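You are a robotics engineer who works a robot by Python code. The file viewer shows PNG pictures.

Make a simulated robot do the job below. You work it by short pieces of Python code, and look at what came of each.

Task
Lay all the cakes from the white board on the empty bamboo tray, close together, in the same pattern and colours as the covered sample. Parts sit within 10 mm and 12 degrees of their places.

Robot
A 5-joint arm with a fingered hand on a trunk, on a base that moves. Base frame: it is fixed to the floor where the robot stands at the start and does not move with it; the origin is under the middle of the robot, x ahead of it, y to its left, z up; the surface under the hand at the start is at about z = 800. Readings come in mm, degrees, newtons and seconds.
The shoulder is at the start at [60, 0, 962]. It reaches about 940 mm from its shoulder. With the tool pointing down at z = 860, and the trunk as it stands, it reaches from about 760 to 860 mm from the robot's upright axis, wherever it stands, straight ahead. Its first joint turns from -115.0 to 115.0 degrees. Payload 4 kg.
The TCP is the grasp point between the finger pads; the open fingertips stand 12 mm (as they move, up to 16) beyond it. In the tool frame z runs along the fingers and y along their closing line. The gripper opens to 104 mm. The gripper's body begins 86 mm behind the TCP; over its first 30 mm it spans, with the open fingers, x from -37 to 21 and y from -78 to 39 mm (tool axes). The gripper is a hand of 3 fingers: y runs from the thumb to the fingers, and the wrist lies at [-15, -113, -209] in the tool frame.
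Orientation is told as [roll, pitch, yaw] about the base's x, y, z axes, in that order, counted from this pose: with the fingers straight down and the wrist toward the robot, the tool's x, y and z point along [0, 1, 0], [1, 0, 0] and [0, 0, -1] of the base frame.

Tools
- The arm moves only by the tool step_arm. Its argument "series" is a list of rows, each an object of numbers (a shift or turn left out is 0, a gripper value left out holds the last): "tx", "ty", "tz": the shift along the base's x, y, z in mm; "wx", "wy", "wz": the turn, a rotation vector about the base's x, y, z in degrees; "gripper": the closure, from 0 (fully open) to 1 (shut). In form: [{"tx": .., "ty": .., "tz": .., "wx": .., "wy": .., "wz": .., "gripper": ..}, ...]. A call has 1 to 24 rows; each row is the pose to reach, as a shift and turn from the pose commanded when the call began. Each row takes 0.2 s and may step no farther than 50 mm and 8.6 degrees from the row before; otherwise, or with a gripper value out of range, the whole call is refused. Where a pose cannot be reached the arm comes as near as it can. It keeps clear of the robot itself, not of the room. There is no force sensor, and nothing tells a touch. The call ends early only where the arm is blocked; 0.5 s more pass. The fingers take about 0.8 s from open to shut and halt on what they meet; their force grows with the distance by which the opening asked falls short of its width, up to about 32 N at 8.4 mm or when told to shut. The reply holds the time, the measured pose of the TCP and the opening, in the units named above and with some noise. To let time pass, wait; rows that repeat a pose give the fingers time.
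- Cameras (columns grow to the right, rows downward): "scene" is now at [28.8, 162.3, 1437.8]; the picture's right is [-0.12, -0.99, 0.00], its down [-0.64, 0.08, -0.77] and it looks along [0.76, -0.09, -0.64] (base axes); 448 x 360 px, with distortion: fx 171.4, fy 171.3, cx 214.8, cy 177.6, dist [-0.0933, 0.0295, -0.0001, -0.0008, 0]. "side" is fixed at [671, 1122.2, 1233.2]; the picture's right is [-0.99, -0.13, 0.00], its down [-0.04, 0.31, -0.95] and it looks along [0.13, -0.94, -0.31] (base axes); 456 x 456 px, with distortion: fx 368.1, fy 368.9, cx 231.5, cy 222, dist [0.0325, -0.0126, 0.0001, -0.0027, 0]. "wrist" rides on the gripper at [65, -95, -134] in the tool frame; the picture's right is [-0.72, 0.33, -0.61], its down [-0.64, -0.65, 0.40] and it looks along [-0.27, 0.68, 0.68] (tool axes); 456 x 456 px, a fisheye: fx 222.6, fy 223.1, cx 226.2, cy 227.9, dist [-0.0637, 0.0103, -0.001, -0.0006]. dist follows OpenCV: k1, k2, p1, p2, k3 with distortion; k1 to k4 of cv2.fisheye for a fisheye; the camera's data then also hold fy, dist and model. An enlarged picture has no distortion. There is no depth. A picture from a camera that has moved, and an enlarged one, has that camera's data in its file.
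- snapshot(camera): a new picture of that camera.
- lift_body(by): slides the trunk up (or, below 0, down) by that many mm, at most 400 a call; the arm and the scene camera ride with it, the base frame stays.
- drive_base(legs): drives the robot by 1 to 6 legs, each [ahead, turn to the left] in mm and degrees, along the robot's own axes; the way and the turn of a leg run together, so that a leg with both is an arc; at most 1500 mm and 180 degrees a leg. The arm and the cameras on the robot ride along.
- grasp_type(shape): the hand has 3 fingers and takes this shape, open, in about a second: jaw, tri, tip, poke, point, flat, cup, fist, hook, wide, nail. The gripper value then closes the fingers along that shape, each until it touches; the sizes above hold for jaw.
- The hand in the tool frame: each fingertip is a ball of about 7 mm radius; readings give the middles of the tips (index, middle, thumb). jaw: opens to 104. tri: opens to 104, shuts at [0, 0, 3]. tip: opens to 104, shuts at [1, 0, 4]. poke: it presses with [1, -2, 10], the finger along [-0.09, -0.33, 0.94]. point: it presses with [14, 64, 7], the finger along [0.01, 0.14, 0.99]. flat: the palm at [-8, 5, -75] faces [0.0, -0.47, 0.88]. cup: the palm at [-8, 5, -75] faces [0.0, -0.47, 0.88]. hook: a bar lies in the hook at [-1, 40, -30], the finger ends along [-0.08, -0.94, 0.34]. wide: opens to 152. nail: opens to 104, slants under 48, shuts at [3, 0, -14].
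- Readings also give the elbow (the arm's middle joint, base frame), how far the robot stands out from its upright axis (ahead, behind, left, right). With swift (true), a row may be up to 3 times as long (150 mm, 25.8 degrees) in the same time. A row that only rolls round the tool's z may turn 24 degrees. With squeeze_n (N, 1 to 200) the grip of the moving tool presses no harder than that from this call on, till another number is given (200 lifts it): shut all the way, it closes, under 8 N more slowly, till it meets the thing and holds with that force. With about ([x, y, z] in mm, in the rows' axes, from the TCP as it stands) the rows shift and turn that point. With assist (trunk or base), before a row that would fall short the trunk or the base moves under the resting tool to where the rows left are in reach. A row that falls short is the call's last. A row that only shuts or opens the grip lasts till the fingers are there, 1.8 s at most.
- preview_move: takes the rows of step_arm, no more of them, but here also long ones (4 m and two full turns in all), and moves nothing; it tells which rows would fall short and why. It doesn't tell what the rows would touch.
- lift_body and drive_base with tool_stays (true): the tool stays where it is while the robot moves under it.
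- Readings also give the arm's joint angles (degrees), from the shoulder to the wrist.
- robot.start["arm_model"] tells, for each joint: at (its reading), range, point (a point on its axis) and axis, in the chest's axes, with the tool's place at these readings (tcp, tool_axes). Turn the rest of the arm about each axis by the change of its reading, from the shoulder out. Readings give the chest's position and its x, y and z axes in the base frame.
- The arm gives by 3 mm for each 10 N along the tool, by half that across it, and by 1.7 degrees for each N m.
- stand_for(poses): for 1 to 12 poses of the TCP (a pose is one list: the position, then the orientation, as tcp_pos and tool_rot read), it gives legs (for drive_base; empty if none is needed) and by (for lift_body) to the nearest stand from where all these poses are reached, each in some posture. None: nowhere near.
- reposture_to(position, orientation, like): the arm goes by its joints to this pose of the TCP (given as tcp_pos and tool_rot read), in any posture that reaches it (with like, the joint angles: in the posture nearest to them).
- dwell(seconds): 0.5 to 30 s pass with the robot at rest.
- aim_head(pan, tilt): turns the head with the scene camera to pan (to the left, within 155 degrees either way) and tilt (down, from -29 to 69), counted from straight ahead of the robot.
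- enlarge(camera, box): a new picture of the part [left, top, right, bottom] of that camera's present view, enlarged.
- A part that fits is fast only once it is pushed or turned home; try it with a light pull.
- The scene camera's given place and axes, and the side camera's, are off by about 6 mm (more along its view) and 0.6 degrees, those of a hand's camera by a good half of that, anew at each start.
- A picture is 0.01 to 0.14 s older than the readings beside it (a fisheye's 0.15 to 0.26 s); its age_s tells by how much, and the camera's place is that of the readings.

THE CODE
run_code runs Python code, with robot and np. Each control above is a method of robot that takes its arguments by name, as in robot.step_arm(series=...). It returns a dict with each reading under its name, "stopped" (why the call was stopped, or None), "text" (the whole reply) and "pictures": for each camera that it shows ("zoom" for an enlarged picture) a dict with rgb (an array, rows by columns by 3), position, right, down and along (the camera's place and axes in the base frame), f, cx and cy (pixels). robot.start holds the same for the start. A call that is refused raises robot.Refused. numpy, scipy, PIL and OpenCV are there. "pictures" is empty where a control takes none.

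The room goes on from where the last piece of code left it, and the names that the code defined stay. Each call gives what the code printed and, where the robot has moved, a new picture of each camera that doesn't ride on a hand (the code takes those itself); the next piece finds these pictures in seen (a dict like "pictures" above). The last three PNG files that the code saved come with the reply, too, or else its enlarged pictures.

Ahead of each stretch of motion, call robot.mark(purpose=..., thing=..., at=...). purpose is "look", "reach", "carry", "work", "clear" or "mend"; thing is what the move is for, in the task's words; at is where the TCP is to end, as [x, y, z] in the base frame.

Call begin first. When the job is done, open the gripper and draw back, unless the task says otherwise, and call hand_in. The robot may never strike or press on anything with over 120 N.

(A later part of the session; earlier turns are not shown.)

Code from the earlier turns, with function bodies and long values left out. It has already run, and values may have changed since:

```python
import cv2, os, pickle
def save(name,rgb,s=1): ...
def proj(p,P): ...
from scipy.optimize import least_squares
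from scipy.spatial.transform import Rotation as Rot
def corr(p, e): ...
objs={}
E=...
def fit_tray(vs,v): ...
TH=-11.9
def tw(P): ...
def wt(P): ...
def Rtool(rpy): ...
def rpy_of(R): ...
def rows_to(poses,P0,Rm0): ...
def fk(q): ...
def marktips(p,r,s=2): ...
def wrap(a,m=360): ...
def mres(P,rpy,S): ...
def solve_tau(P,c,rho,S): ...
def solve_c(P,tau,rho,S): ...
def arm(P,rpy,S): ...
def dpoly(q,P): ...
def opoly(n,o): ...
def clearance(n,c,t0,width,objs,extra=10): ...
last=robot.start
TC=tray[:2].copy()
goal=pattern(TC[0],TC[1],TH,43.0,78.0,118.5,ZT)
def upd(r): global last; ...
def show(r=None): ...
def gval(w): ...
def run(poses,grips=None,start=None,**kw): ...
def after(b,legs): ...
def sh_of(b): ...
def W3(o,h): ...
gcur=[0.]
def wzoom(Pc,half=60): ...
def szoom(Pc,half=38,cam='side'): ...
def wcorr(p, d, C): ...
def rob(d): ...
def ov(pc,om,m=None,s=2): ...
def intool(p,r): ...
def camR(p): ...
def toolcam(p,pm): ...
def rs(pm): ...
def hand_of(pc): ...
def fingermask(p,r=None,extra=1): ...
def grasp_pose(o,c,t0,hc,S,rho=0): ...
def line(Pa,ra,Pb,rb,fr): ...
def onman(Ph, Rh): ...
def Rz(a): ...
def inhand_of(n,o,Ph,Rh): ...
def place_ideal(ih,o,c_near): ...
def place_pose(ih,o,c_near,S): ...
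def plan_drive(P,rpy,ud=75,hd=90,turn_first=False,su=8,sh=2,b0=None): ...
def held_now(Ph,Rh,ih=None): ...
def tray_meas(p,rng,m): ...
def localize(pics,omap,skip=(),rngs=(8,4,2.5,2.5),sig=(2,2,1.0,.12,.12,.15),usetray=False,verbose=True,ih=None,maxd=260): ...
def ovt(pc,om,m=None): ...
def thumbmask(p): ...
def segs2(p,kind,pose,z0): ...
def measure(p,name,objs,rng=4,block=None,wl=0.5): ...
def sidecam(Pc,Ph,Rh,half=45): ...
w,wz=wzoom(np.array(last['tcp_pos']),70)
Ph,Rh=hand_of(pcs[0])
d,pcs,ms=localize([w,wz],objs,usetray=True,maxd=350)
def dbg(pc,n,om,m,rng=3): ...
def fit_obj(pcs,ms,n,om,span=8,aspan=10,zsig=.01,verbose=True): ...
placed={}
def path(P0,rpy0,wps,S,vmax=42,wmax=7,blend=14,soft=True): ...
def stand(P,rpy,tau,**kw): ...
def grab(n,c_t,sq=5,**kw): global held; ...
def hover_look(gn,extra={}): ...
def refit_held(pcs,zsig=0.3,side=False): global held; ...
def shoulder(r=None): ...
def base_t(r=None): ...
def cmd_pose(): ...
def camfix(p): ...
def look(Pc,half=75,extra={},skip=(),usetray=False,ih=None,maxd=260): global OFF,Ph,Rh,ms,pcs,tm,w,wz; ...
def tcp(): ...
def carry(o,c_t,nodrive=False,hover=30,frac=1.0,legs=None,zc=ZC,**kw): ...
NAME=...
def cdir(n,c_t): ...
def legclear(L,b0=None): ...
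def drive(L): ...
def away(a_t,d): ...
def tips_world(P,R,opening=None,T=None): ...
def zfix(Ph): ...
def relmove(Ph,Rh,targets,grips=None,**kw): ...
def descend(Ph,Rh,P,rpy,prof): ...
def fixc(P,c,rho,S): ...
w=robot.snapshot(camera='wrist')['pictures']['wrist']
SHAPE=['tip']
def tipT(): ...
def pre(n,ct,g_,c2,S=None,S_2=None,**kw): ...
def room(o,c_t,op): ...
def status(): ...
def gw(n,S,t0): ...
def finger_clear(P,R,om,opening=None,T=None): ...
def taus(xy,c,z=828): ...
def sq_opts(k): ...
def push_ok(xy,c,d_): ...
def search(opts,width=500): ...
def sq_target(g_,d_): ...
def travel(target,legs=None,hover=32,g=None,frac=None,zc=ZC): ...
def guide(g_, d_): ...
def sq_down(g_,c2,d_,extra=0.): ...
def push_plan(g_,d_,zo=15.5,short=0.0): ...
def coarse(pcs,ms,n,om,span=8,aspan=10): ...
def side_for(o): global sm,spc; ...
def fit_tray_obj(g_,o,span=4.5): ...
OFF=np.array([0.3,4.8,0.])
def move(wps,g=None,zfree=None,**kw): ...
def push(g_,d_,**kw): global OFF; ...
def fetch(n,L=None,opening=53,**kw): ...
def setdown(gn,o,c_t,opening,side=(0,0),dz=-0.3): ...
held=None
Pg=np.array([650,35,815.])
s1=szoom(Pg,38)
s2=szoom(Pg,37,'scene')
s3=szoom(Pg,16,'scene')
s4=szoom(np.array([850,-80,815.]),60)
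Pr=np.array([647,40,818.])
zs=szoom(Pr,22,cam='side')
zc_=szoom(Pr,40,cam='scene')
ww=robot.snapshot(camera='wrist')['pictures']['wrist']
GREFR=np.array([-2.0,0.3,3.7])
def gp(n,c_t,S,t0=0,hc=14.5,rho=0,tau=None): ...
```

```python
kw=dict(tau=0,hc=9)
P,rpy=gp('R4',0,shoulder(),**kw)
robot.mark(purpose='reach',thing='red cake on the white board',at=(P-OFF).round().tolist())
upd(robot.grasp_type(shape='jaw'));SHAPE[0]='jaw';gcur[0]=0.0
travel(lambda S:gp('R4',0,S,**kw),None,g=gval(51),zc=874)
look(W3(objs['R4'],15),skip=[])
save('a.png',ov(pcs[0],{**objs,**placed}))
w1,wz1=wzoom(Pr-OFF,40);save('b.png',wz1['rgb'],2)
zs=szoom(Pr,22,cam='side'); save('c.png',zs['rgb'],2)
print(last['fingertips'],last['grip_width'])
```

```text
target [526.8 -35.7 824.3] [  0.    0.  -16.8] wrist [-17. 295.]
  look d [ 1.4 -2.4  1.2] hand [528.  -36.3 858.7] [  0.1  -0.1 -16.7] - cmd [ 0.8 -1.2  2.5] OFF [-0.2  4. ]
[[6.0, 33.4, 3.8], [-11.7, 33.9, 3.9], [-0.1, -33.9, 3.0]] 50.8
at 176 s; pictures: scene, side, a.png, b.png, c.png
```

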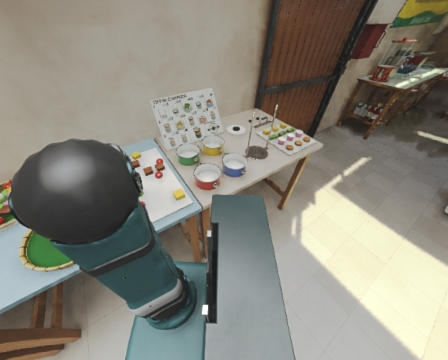

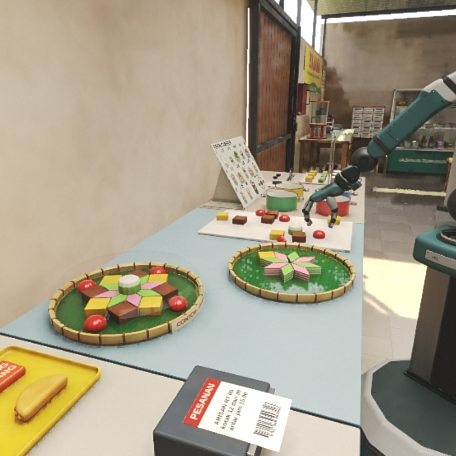

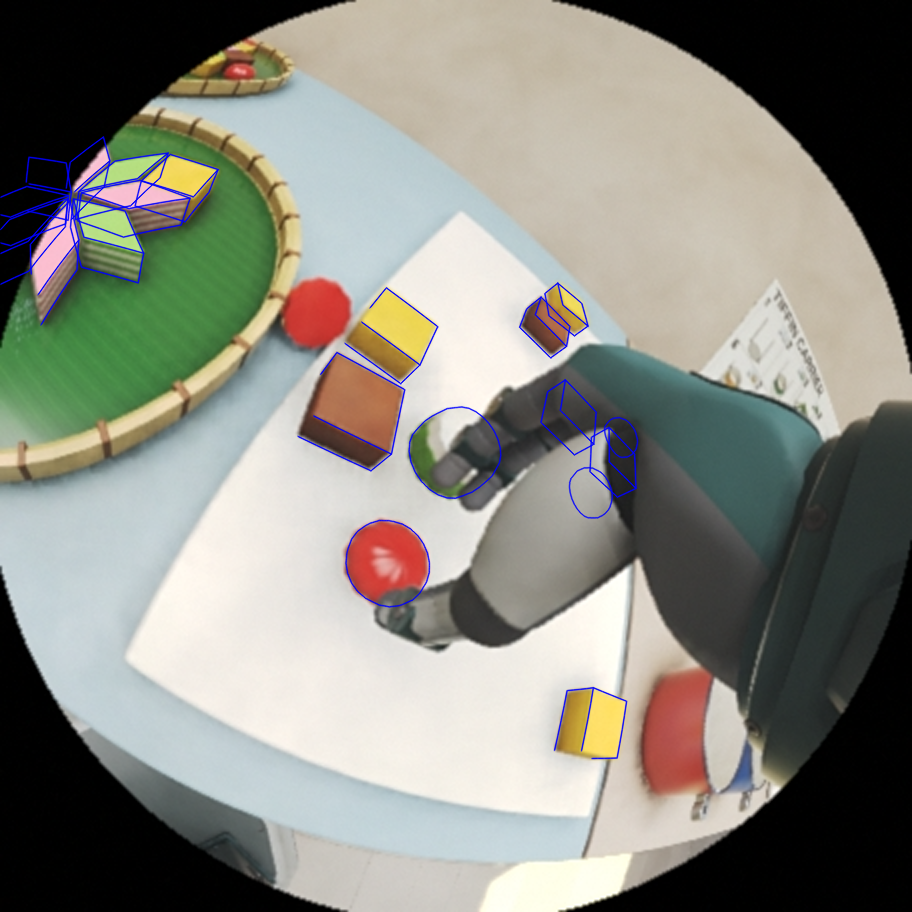

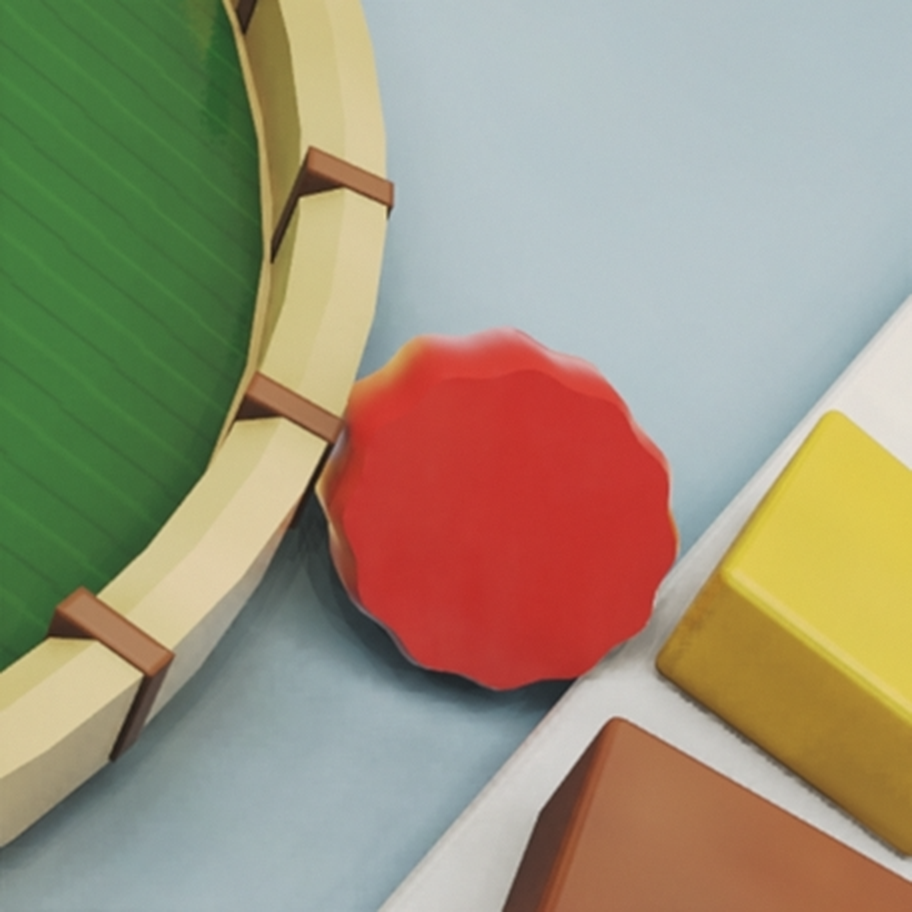

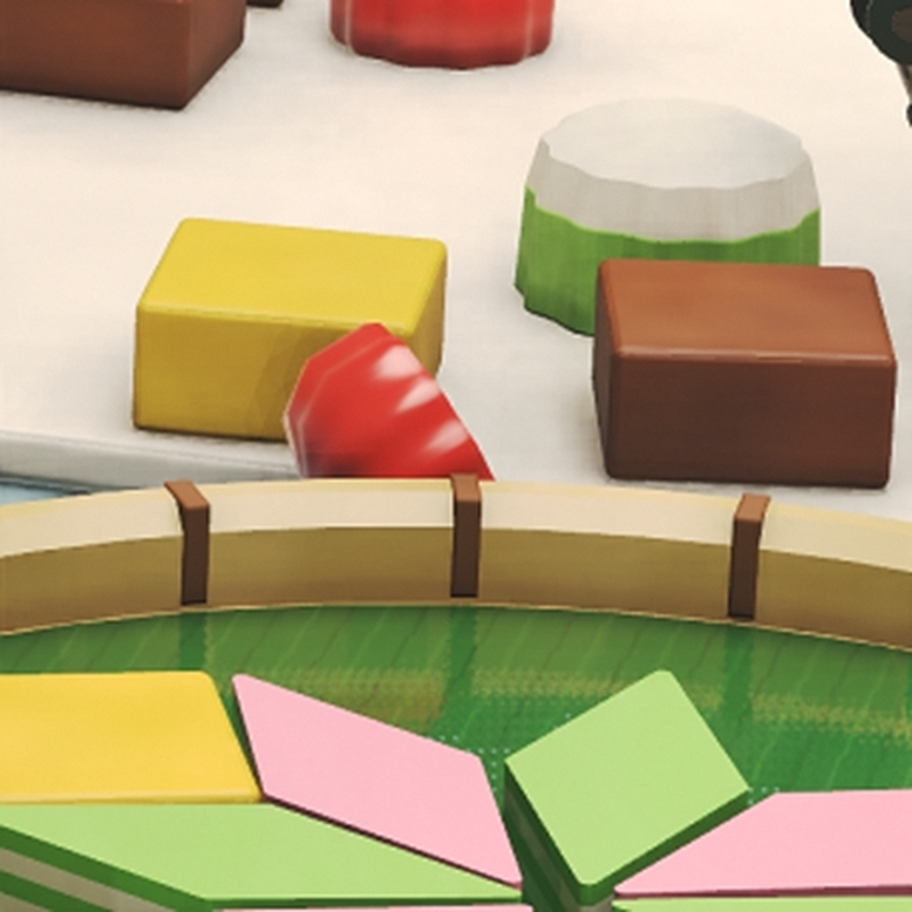

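```python
d_,pcR,msR=localize([w,wz,wz1],{**objs,**placed},usetray=True,verbose=True)
R1pics=[pcR[2],corr(zs,E[1])]
z4=szoom(W3(objs['R4'],10),12,cam='side');save('a.png',z4['rgb'],2)
w2,wz2=wzoom(W3(objs['R4'],10)-OFF,38);save('b.png',wz2['rgb'],2)
```

```text
loc [ 0.65 -1.32  1.22  0.1  -0.02 -0.03] n 271 med 0.25
at 176 s; pictures: a.png, b.png
```

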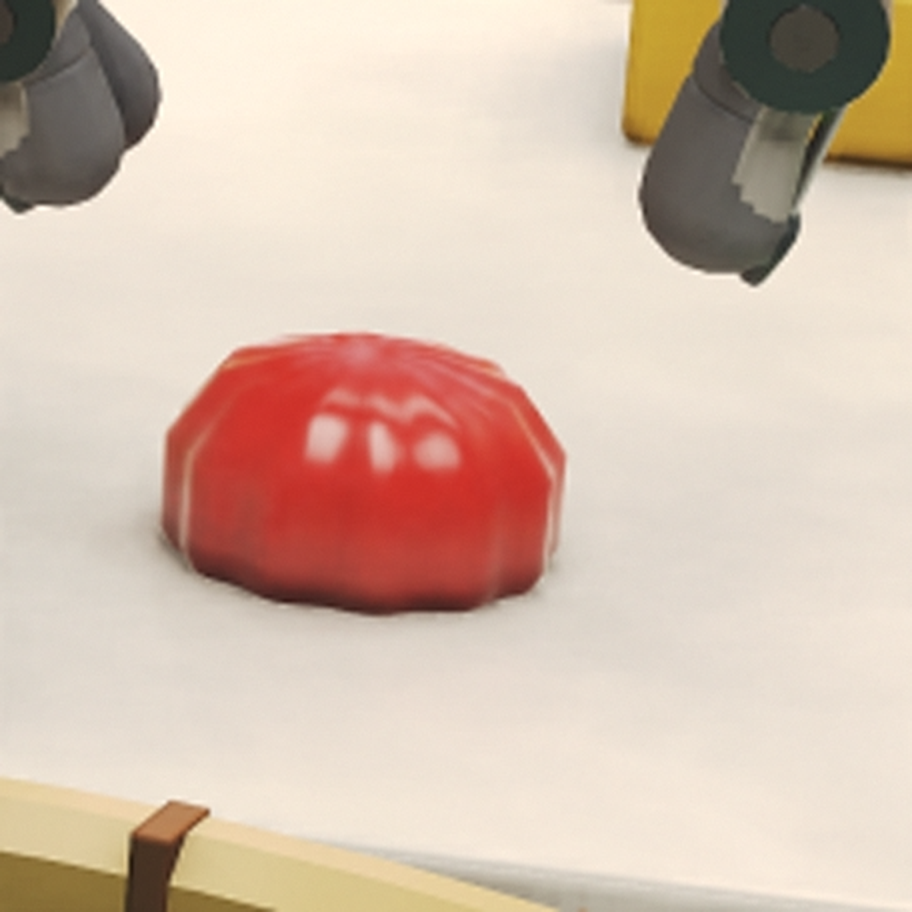

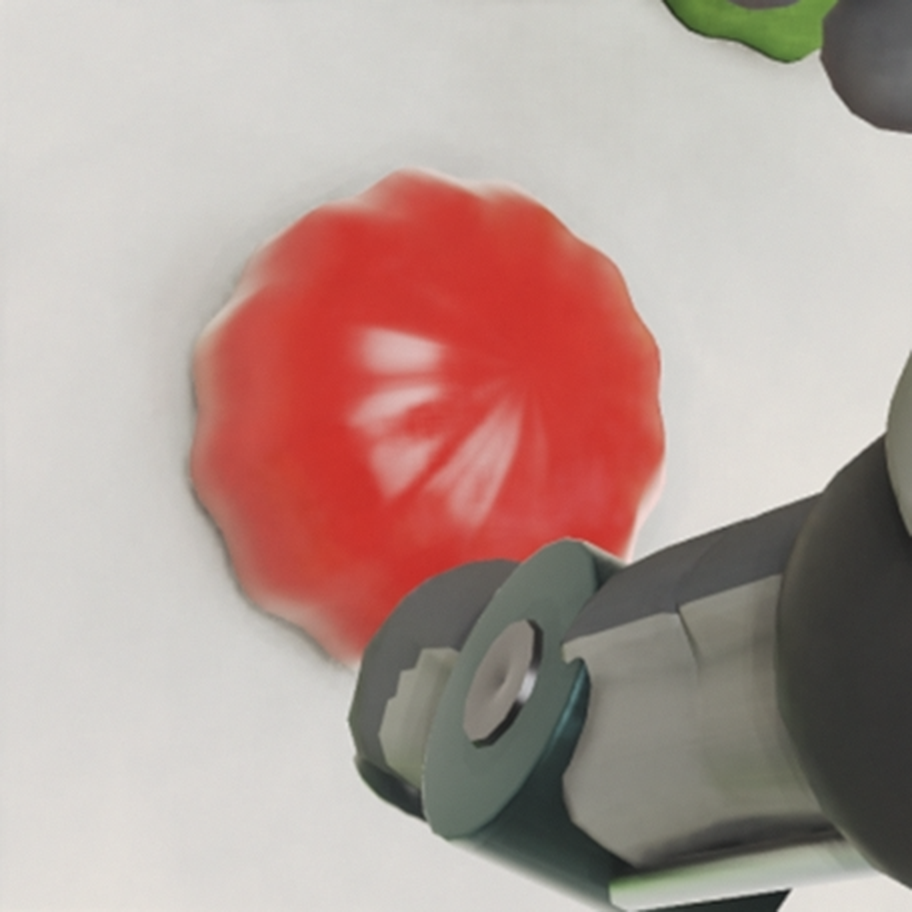

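```python
pc=corr(z4,E[1]);T=tips_world(Ph,Rh)
objs['R4']=fit_obj(pcs,ms,'R4',objs,span=4,aspan=6)
im=ov(pc,{'R4':objs['R4']})
for t,r in zip(T,(7,7,8)):
    uv=(proj(pc,t)[0]+.5)*2-.5;rr=r*pc['f']*2/np.linalg.norm(t-pc['position']);cv2.circle(im,tuple(np.round(uv).astype(int)),int(rr),(0,255,255),1);print(t.round(1),uv.round(),rr)
save('a.png',im,1);print(cmd_pose()[0],last['tcp_pos'],Ph)
```

```text
R4 coarse [-1.  -0.5  0. ] fit [-0.7  0.1 -0.  -0. ]
[561.8 -40.1 855. ] [ 39. 134.] 65.67618574857607
[557.2 -57.2 854.8] [72. 87.] 64.79762913981315
[495.6 -26.6 855.6] [706. 197.] 75.384190161501
[528.04895542 -36.26862003 856.2367022 ] [529.5, -41.1, 856.8] [528.04895542 -36.26862003 858.69669477]
at 176 s; pictures: scene, side, a.png
```

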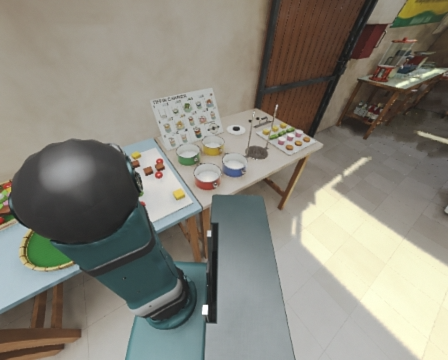

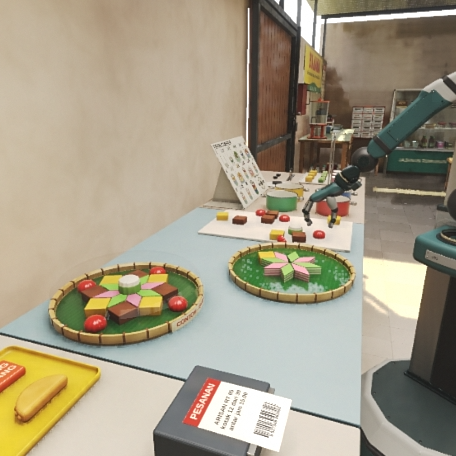

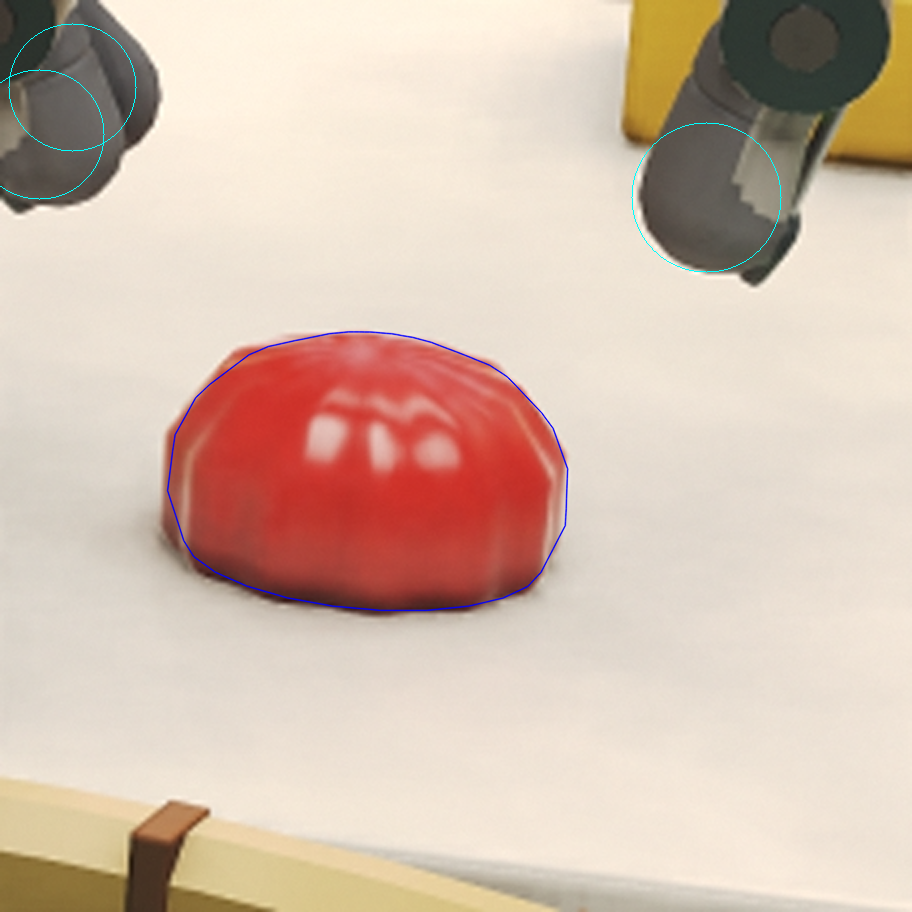

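```python
grab('R4',0,tau=0,hc=6.8)
z4=szoom(Ph+[0,0,-3],14,cam='side');save('b.png',z4['rgb'],2)
```

```text
look d [ 0.5 -1.3  1.2] hand [528.  -36.3 858.7] [  0.1  -0.1 -16.7] - cmd [-0.1 -0.   2.5] OFF [-0.2  4. ]
R4 coarse [-0.5 -0.5  0. ] fit [-0.  0. -0. -0.]
  off -1.2 corr [ -2.    0.7 -36.6] [  0.    0.  -16.5]
  width 31.5 [[6.0, 21.7, 4.8], [-11.3, 22.4, 4.8], [0.5, -26.2, 3.0]]
  look d [ 0.6 -1.2  0.8] hand [526.  -36.7 823.3] [  0.1   0.  -16.7] - cmd [ 0.1 -0.9  1.1] OFF [-0.1  3.1]
  hand-plan [-0.  -1.1  1.1]
R4 coarse [-3.  -0.5  0. ] fit [-2.7  0.3 -0.   0. ]
  in hand [-1.5 -2.6  0.6]
at 179 s; pictures: scene, side, a.png, b.png
```

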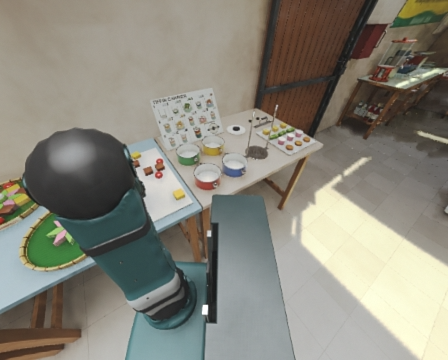

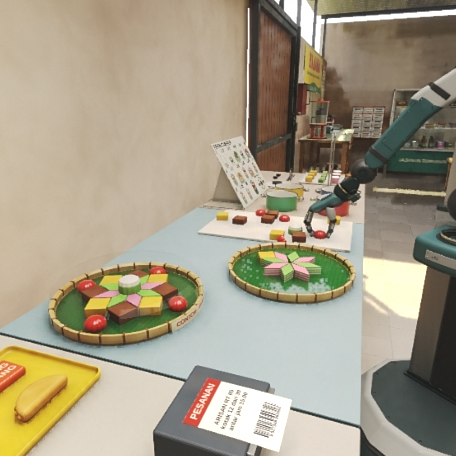

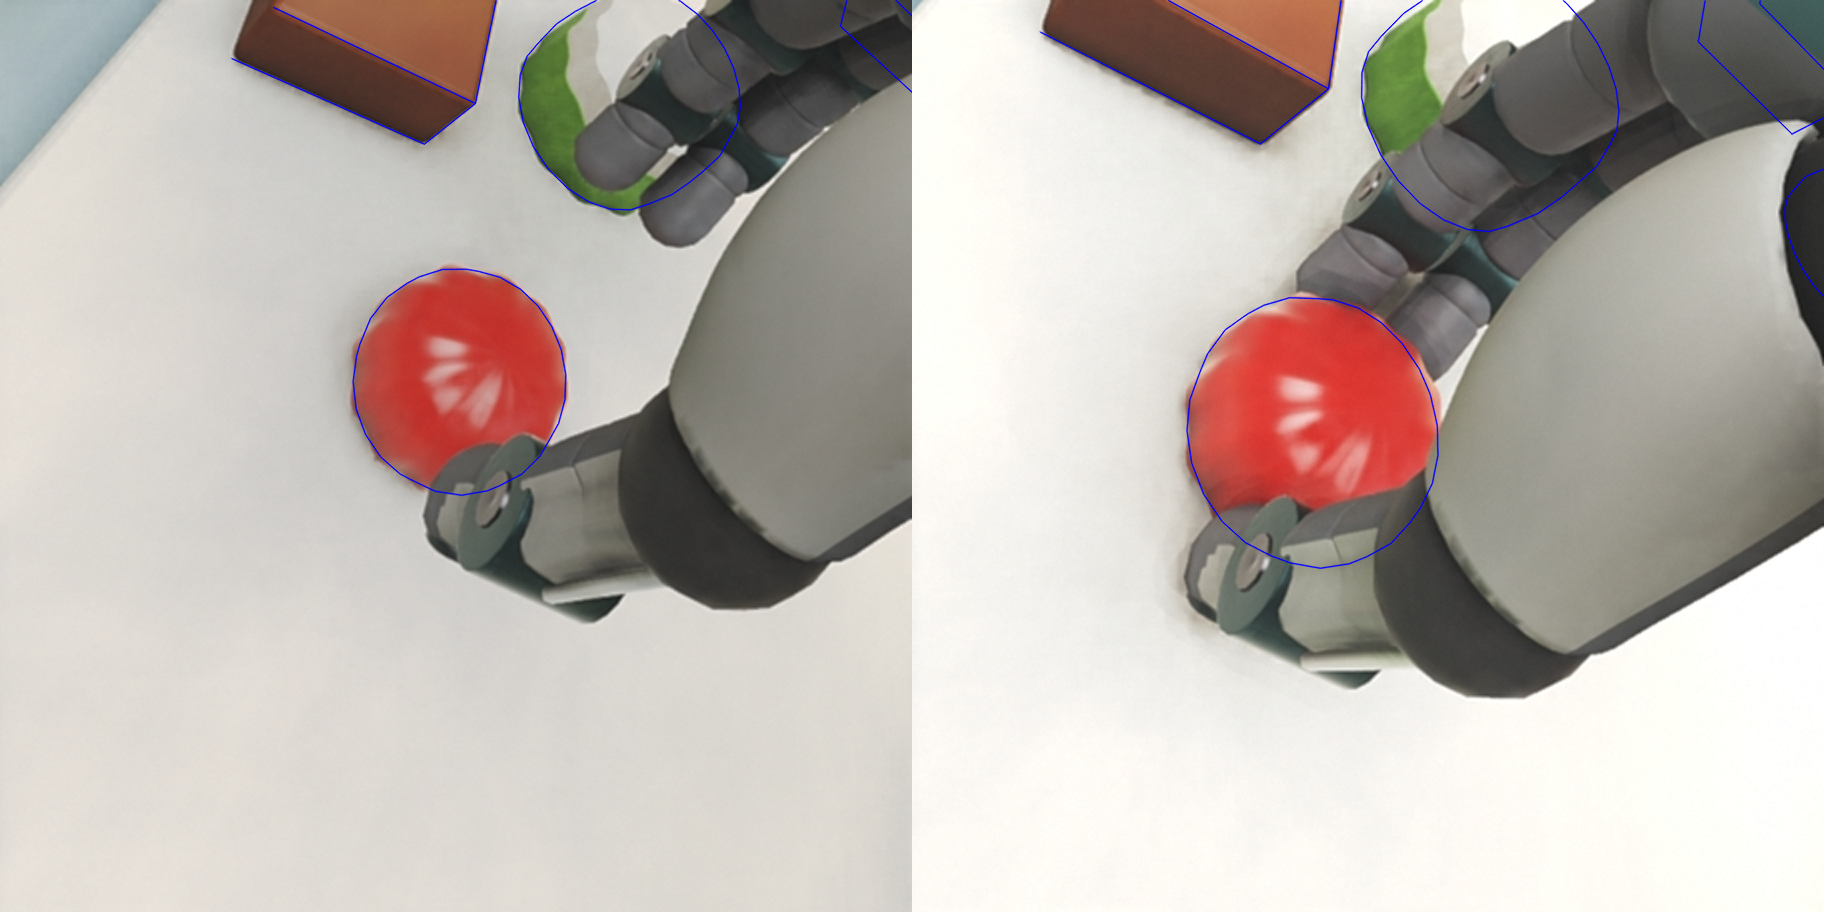

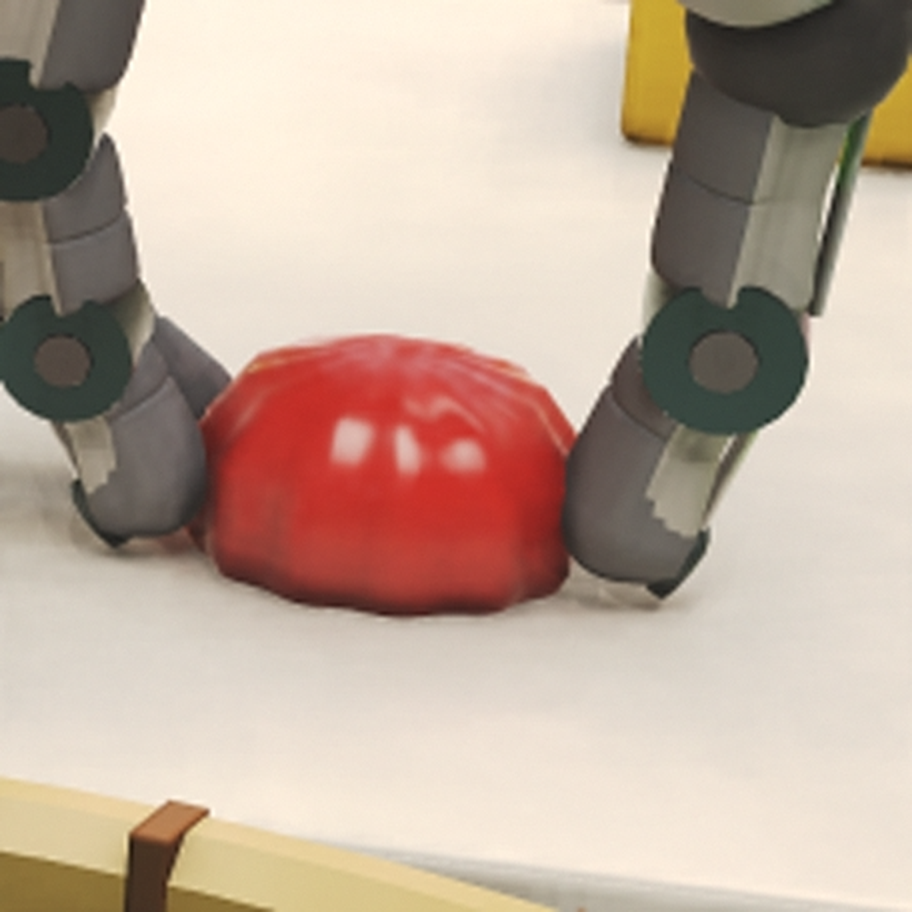

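```python
def carry_round(gn,c_t,L=None,zc=866,hover=26,o=None):
    o=goal[gn] if o is None else o
    Pi,ri=place_ideal(held,o,c_t+TH)
    robot.mark(purpose='carry',thing=NAME[held['n'][0]]+' to the bamboo tray',at=(Pi-OFF).round().tolist())
    w0=last['grip_width'];Pc,Rc=cmd_pose()
    run([(Pc+[0,0,z],Rc) for z in (4,11,20)]);print('  width',w0,'->',last['grip_width'],last['fingertips'])
    assert abs(last['grip_width']-w0)<1.5
    travel(lambda S:place_pose(held,o,c_t+TH,S)[:2],L,hover=hover,zc=zc)
    print('  width',last['grip_width'],last['fingertips'])
    look(tcp()+[0,0,-20],half=85,usetray=True,ih=held,maxd=300);oh=refit_held(pcs)
    P,rpy,dt=place_pose(held,o,c_t+TH,onman(Ph,Rh)[0]);print('  tilt change',round(dt,1),'corr',(P-Ph).round(1),held['p'].round(1))
    save('b.png',np.hstack([ovt(pcs[0],{**objs,**placed}),ov(pcs[1],{**placed,held['n']:oh})]))
carry_round('Rr6',15)
z4=szoom(Ph+[0,0,-12],20,cam='side');save('c.png',z4['rgb'],2)
```

```text
width 31.5 -> 31.6 [[5.9, 22.6, 4.0], [-11.3, 22.4, 4.8], [0.5, -26.2, 3.0]]
  target [604.5 108.8 822.2] [0.1 0.  3.6] wrist [  4. 359.]
  width 31.2 [[5.9, 22.6, 4.0], [-11.3, 22.4, 4.8], [0.5, -26.2, 3.0]]
  look d [2.2 0.7 1.5] hand [606.3 108.4 850. ] [-0.2  0.2  3.9] - cmd [ 1.8 -0.2  1.7] OFF [1.7 2.9]
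R4 coarse [ 0.  -0.5  0. ] fit [ 0.   0.2 -0.   0.1]
  tilt change 0.0 corr [ -1.9   0.1 -27.9] [-1.2 -2.6  0.5]
at 182 s; pictures: scene, side, b.png, c.png
```

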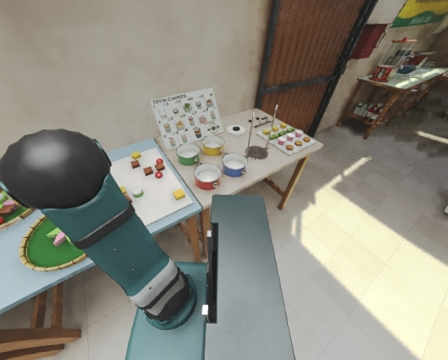

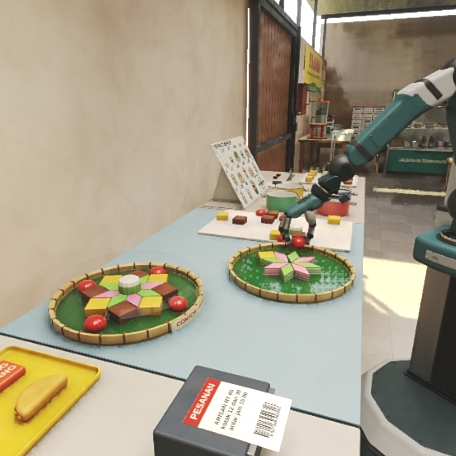

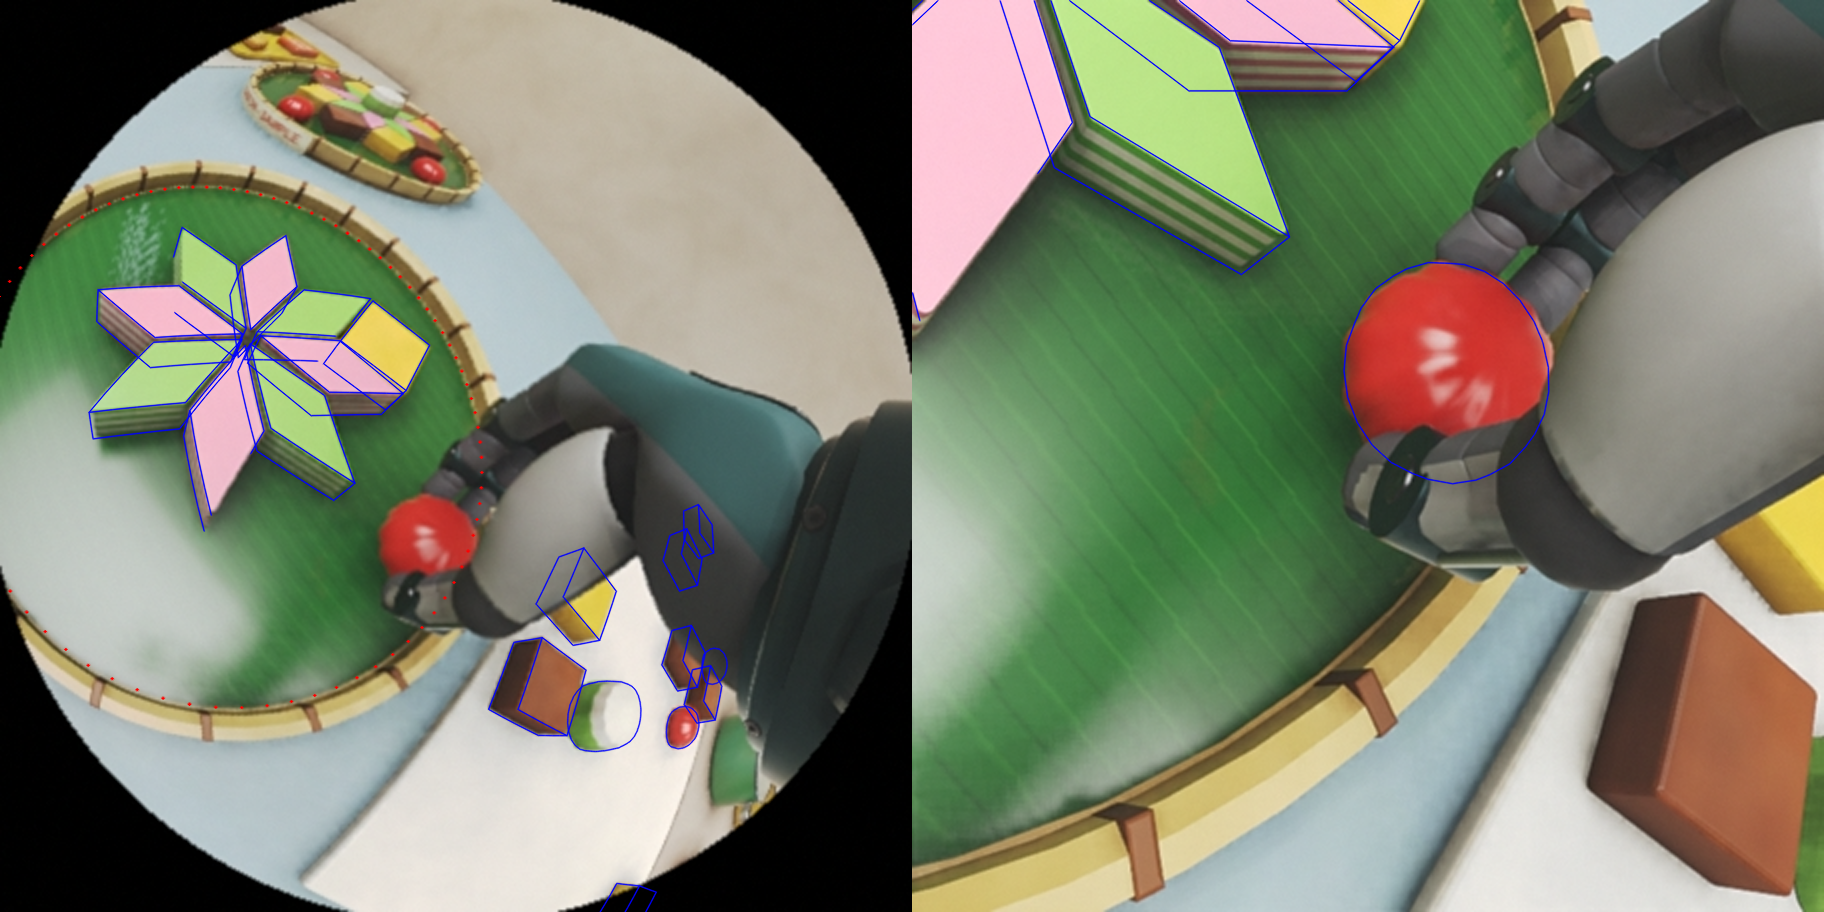

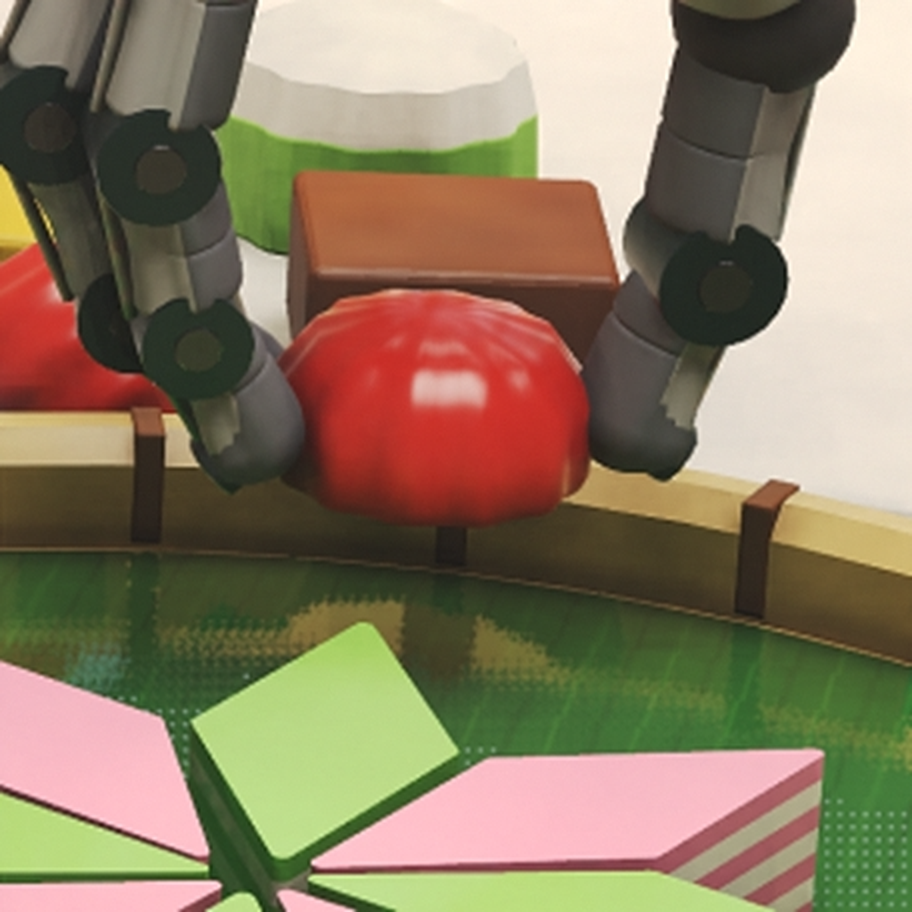

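```python
setdown('Rr6',goal['Rr6'],15,45,dz=-0.8)
status()
```

```text
look d [-0.   0.1 -1. ] hand [604.7 109.1 821. ] [ 0.2 -0.2  3.4] - cmd [-0.4  0.8 -0. ] OFF [1.3 3.6]
  hand-plan [ 0.2  0.5 -0.3] width 43.2
Rr6 coarse [-1.  0.  0.] fit [-0.9  0.7 -0.   0. ]
{'Gd4': [-0.0, 0.2, -0.1], 'Gd0': [-0.0, -0.4, -2.2], 'Pd3': [0.0, -0.7, 0.6], 'Pd5': [-1.3, -0.3, 0.9], 'Pd7': [0.4, -0.0, -3.2], 'Pd1': [-0.7, 0.1, -0.4], 'Gd6': [-0.4, 1.2, 2.2], 'Gd2': [-0.3, 0.4, 1.3], 'Ys7': [-0.1, -0.8, 0.2], 'Rr6': [-0.9, 0.7, -0.0]}
at 184 s; pictures: scene, side, c.png
```

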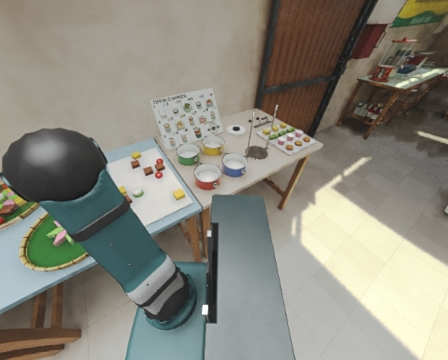

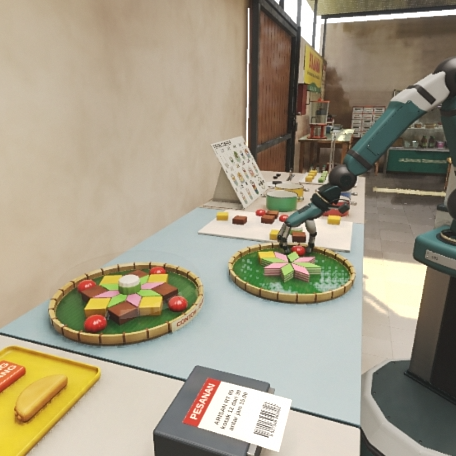

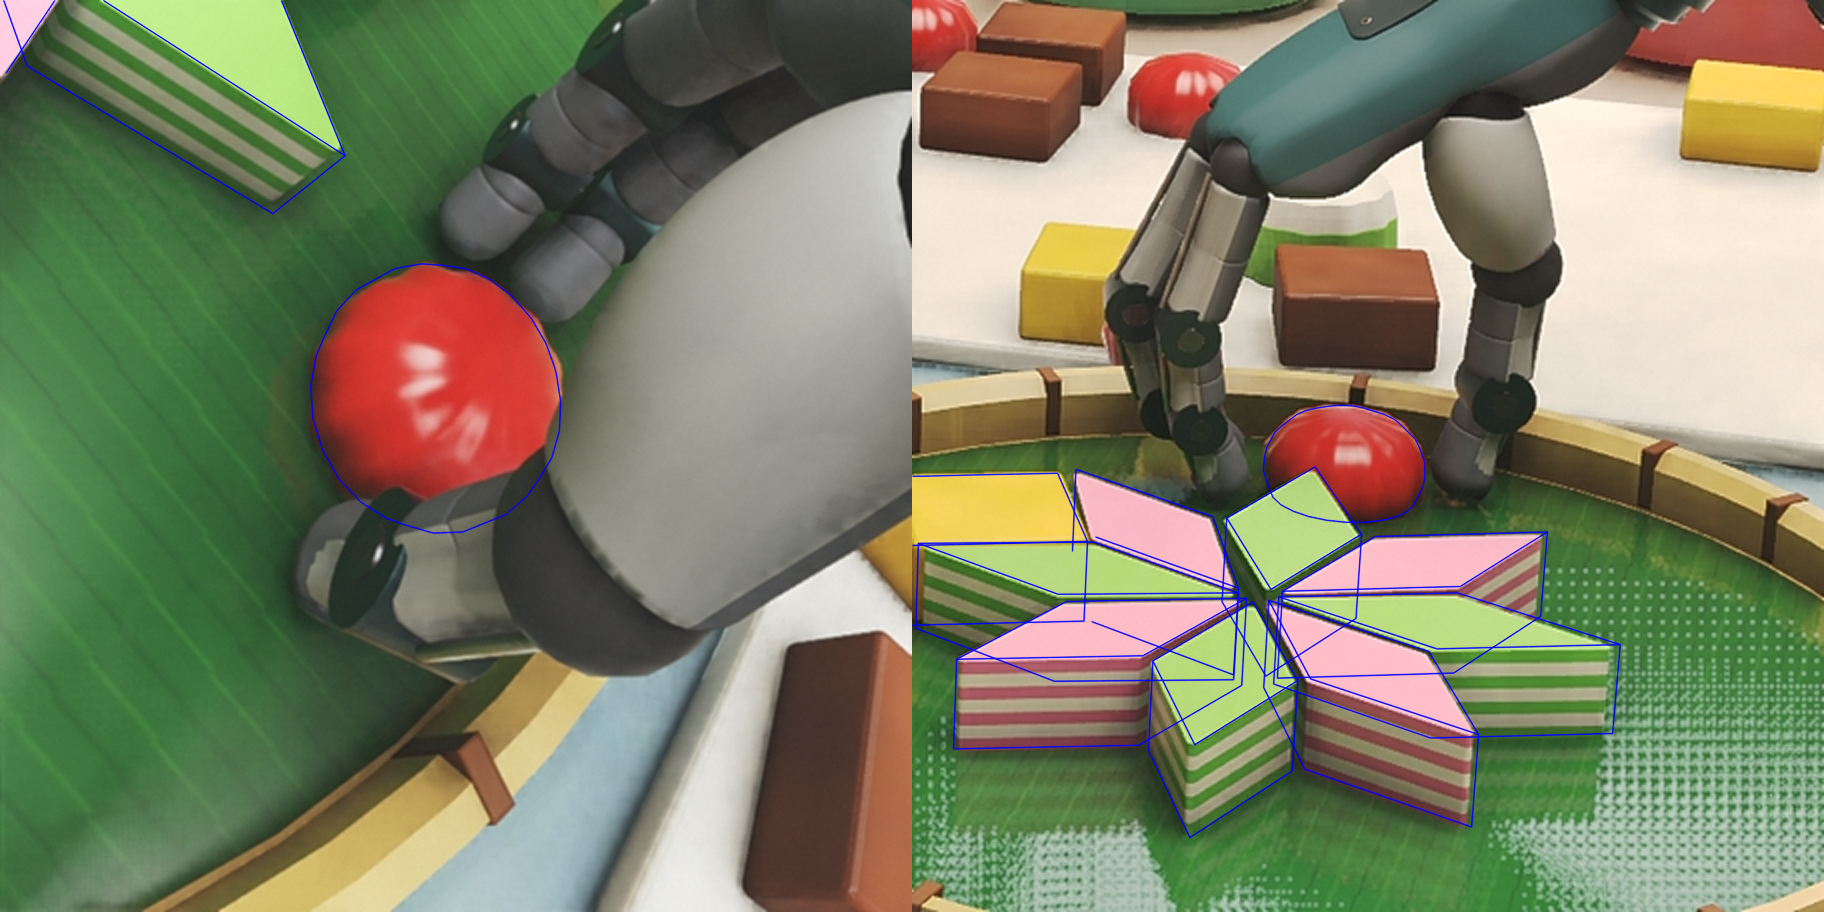

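```python
RP=np.array([(20.0,0),(20.0,9.8),(13.5,17.8),(0.1,21.5)])
an=np.arange(36)*np.pi/18
RU=np.vstack([np.c_[r*np.cos(an),r*np.sin(an),np.full(36,z)] for r,z in RP])
def Rax(az,tilt): return Rot.from_euler('ZY',[az,tilt],degrees=True).as_matrix()
def rpts(v): return (RU-[0,0,9])@Rax(v[3],v[4]).T+v[:3]   # v: centre (9 mm over the base), azimuth and tilt of the dome axis
def redcont(p,seed):
    im=p['rgb'].astype(int);m=((im[...,0]-np.maximum(im[...,1],im[...,2])>75)&(im[...,0]>1.9*im[...,1])).astype(np.uint8)
    m=cv2.morphologyEx(m,cv2.MORPH_CLOSE,np.ones((5,5),np.uint8));n,lb=cv2.connectedComponents(m);k=lb[seed[1],seed[0]];m=(lb==k).astype(np.uint8)
    c=max(cv2.findContours(m,cv2.RETR_EXTERNAL,cv2.CHAIN_APPROX_NONE)[0],key=len)[:,0].astype(float);return c
cw=redcont(R1pics[0],(250,260))[::6];cs_=redcont(R1pics[1],(180,210));cs_=cs_[cs_[:,1]<228][::3]
face=np.array([(345,470),(372,415),(430,380),(510,370),(575,388),(632,420),(668,470),(676,535),(652,610),(585,672),(500,688),(425,668),(360,605),(336,530)])/2
def sdist(uv,pts):
    h=cv2.convexHull(uv.astype(np.float32));return np.array([cv2.pointPolygonTest(h,(float(a),float(b)),True) for a,b in pts])
def rs(v):
    Wp=rpts(v);return np.r_[sdist(proj(R1pics[0],Wp),cw)/3,sdist(proj(R1pics[1],Wp),cs_)/1.5,sdist(proj(R1pics[0],Wp[:36]),face)/2]
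s=least_squares(rs,[647,40,818,0,126],loss='soft_l1',diff_step=None,x_scale=1,jac=lambda v:np.stack([(rs(v+np.eye(5)[i]*.2)-rs(v-np.eye(5)[i]*.2))/.4 for i in range(5)],1));v1=s.x
print(v1.round(1),tw(v1[:3]),'az table',v1[3]-TH,np.median(abs(s.fun)),'zmin',rpts(v1)[:,2].min(),'zmax',rpts(v1)[:,2].max())
def ovr(p,v,s=2):
    im=cv2.resize(p['rgb'],None,fx=s,fy=s,interpolation=cv2.INTER_CUBIC);uv=(proj(p,rpts(v))+.5)*s-.5
    for i in range(3): cv2.polylines(im,[np.round(uv[36*i:36*i+36]*8).astype(np.int32)],True,(0,0,255) if i else (0,255,255),1,cv2.LINE_AA,shift=3)
    return im
save('a.png',np.hstack([ovr(R1pics[0],v1),ovr(R1pics[1],v1)]),1)
```

```text
[647.8  39.9 819.4   9.4 122.1] [[625.66450361 172.58490976]] az table 21.26525200986166 1.6656692396067863 zmin 802.0164251341056 zmax 841.1040033350382
at 184 s; pictures: a.png
```

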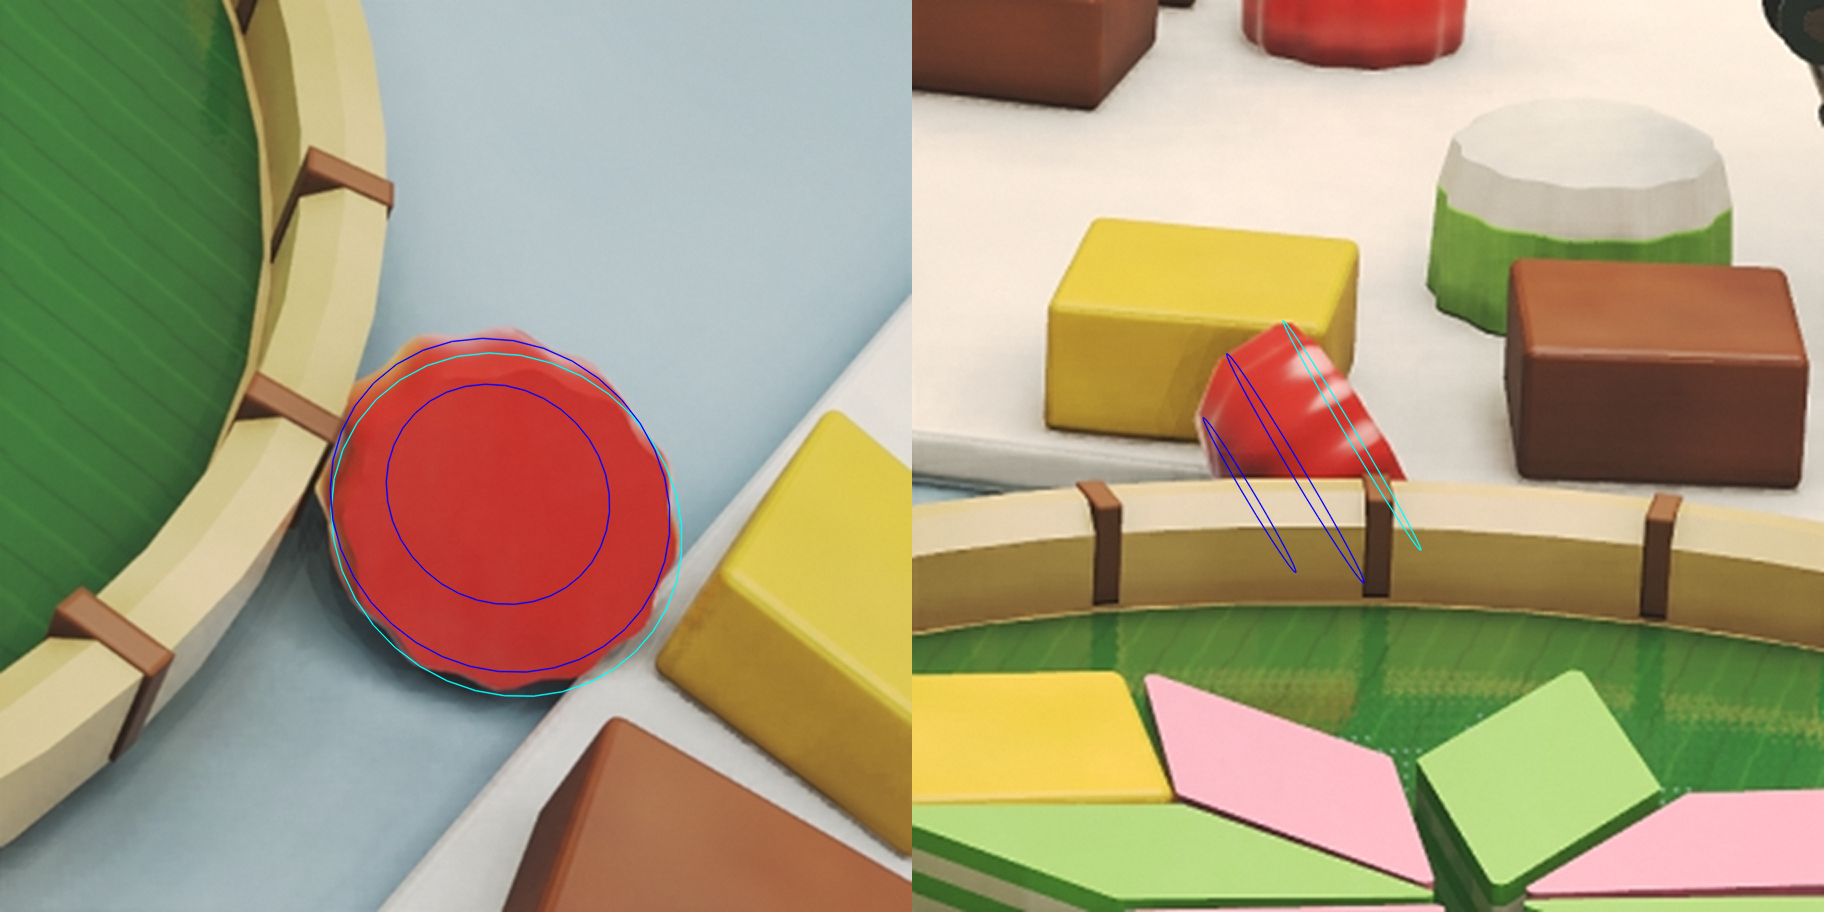

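```python
RP=np.array([(18.2,0),(20.1,3),(20.1,10),(13.5,18),(0.1,21.6)])
RU=np.vstack([np.c_[r*np.cos(an),r*np.sin(an),np.full(36,z)] for r,z in RP])
def jf(f,h=.2): return lambda v:np.stack([(f(v+np.eye(len(v))[i]*h)-f(v-np.eye(len(v))[i]*h))/(2*h) for i in range(len(v))],1)
cw2=np.array([(318,490),(345,425),(362,378),(420,335),(512,329),(592,366),(640,425),(670,472),(679,540),(652,612),(585,672),(500,689),(420,667),(355,602),(330,545)])/2
def rs(v):
    Wp=rpts(v);return np.r_[sdist(proj(R1pics[0],Wp),cw2)/2,sdist(proj(R1pics[1],Wp),cs_)/2.5,sdist(proj(R1pics[0],Wp[:36]),face)/2]
s=least_squares(rs,v1,loss='soft_l1',jac=jf(rs));v1=s.x
print(v1.round(1),tw(v1[:3]),'az table',v1[3]-TH,np.median(abs(s.fun)),'zmin',rpts(v1)[:,2].min(),'zmax',rpts(v1)[:,2].max())
def ovr(p,v,s=2):
    im=cv2.resize(p['rgb'],None,fx=s,fy=s,interpolation=cv2.INTER_CUBIC);uv=(proj(p,rpts(v))+.5)*s-.5
    for i in range(4): cv2.polylines(im,[np.round(uv[36*i:36*i+36]*8).astype(np.int32)],True,(0,0,255) if i else (0,255,255),1,cv2.LINE_AA,shift=3)
    return im
def ring(p,im,r,z,col,s=2):
    t=np.radians(np.arange(0,360,1.));Q=np.c_[TC[0]+r*np.cos(t),TC[1]+r*np.sin(t),np.full(len(t),z)];ok=((Q-p['position'])@p['along'])>20
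    for u in (proj(p,Q[ok])+.5)*s-.5:
        if abs(u).max()<3000: cv2.circle(im,tuple(np.round(u).astype(int)),2,col,-1)
ims=[ovr(p,v1) for p in R1pics]
for p,im in zip(R1pics,ims): ring(p,im,166,826,(255,0,255));ring(p,im,162,802,(0,255,0))
save('a.png',np.hstack(ims),1)
```

```text
[646.7  40.5 820.2  13.2 124.4] [[624.47331859 172.97084505]] az table 25.085869464391187 1.3906543608443995 zmin 803.0940339529072 zmax 840.3388104193724
at 184 s; pictures: a.png
```

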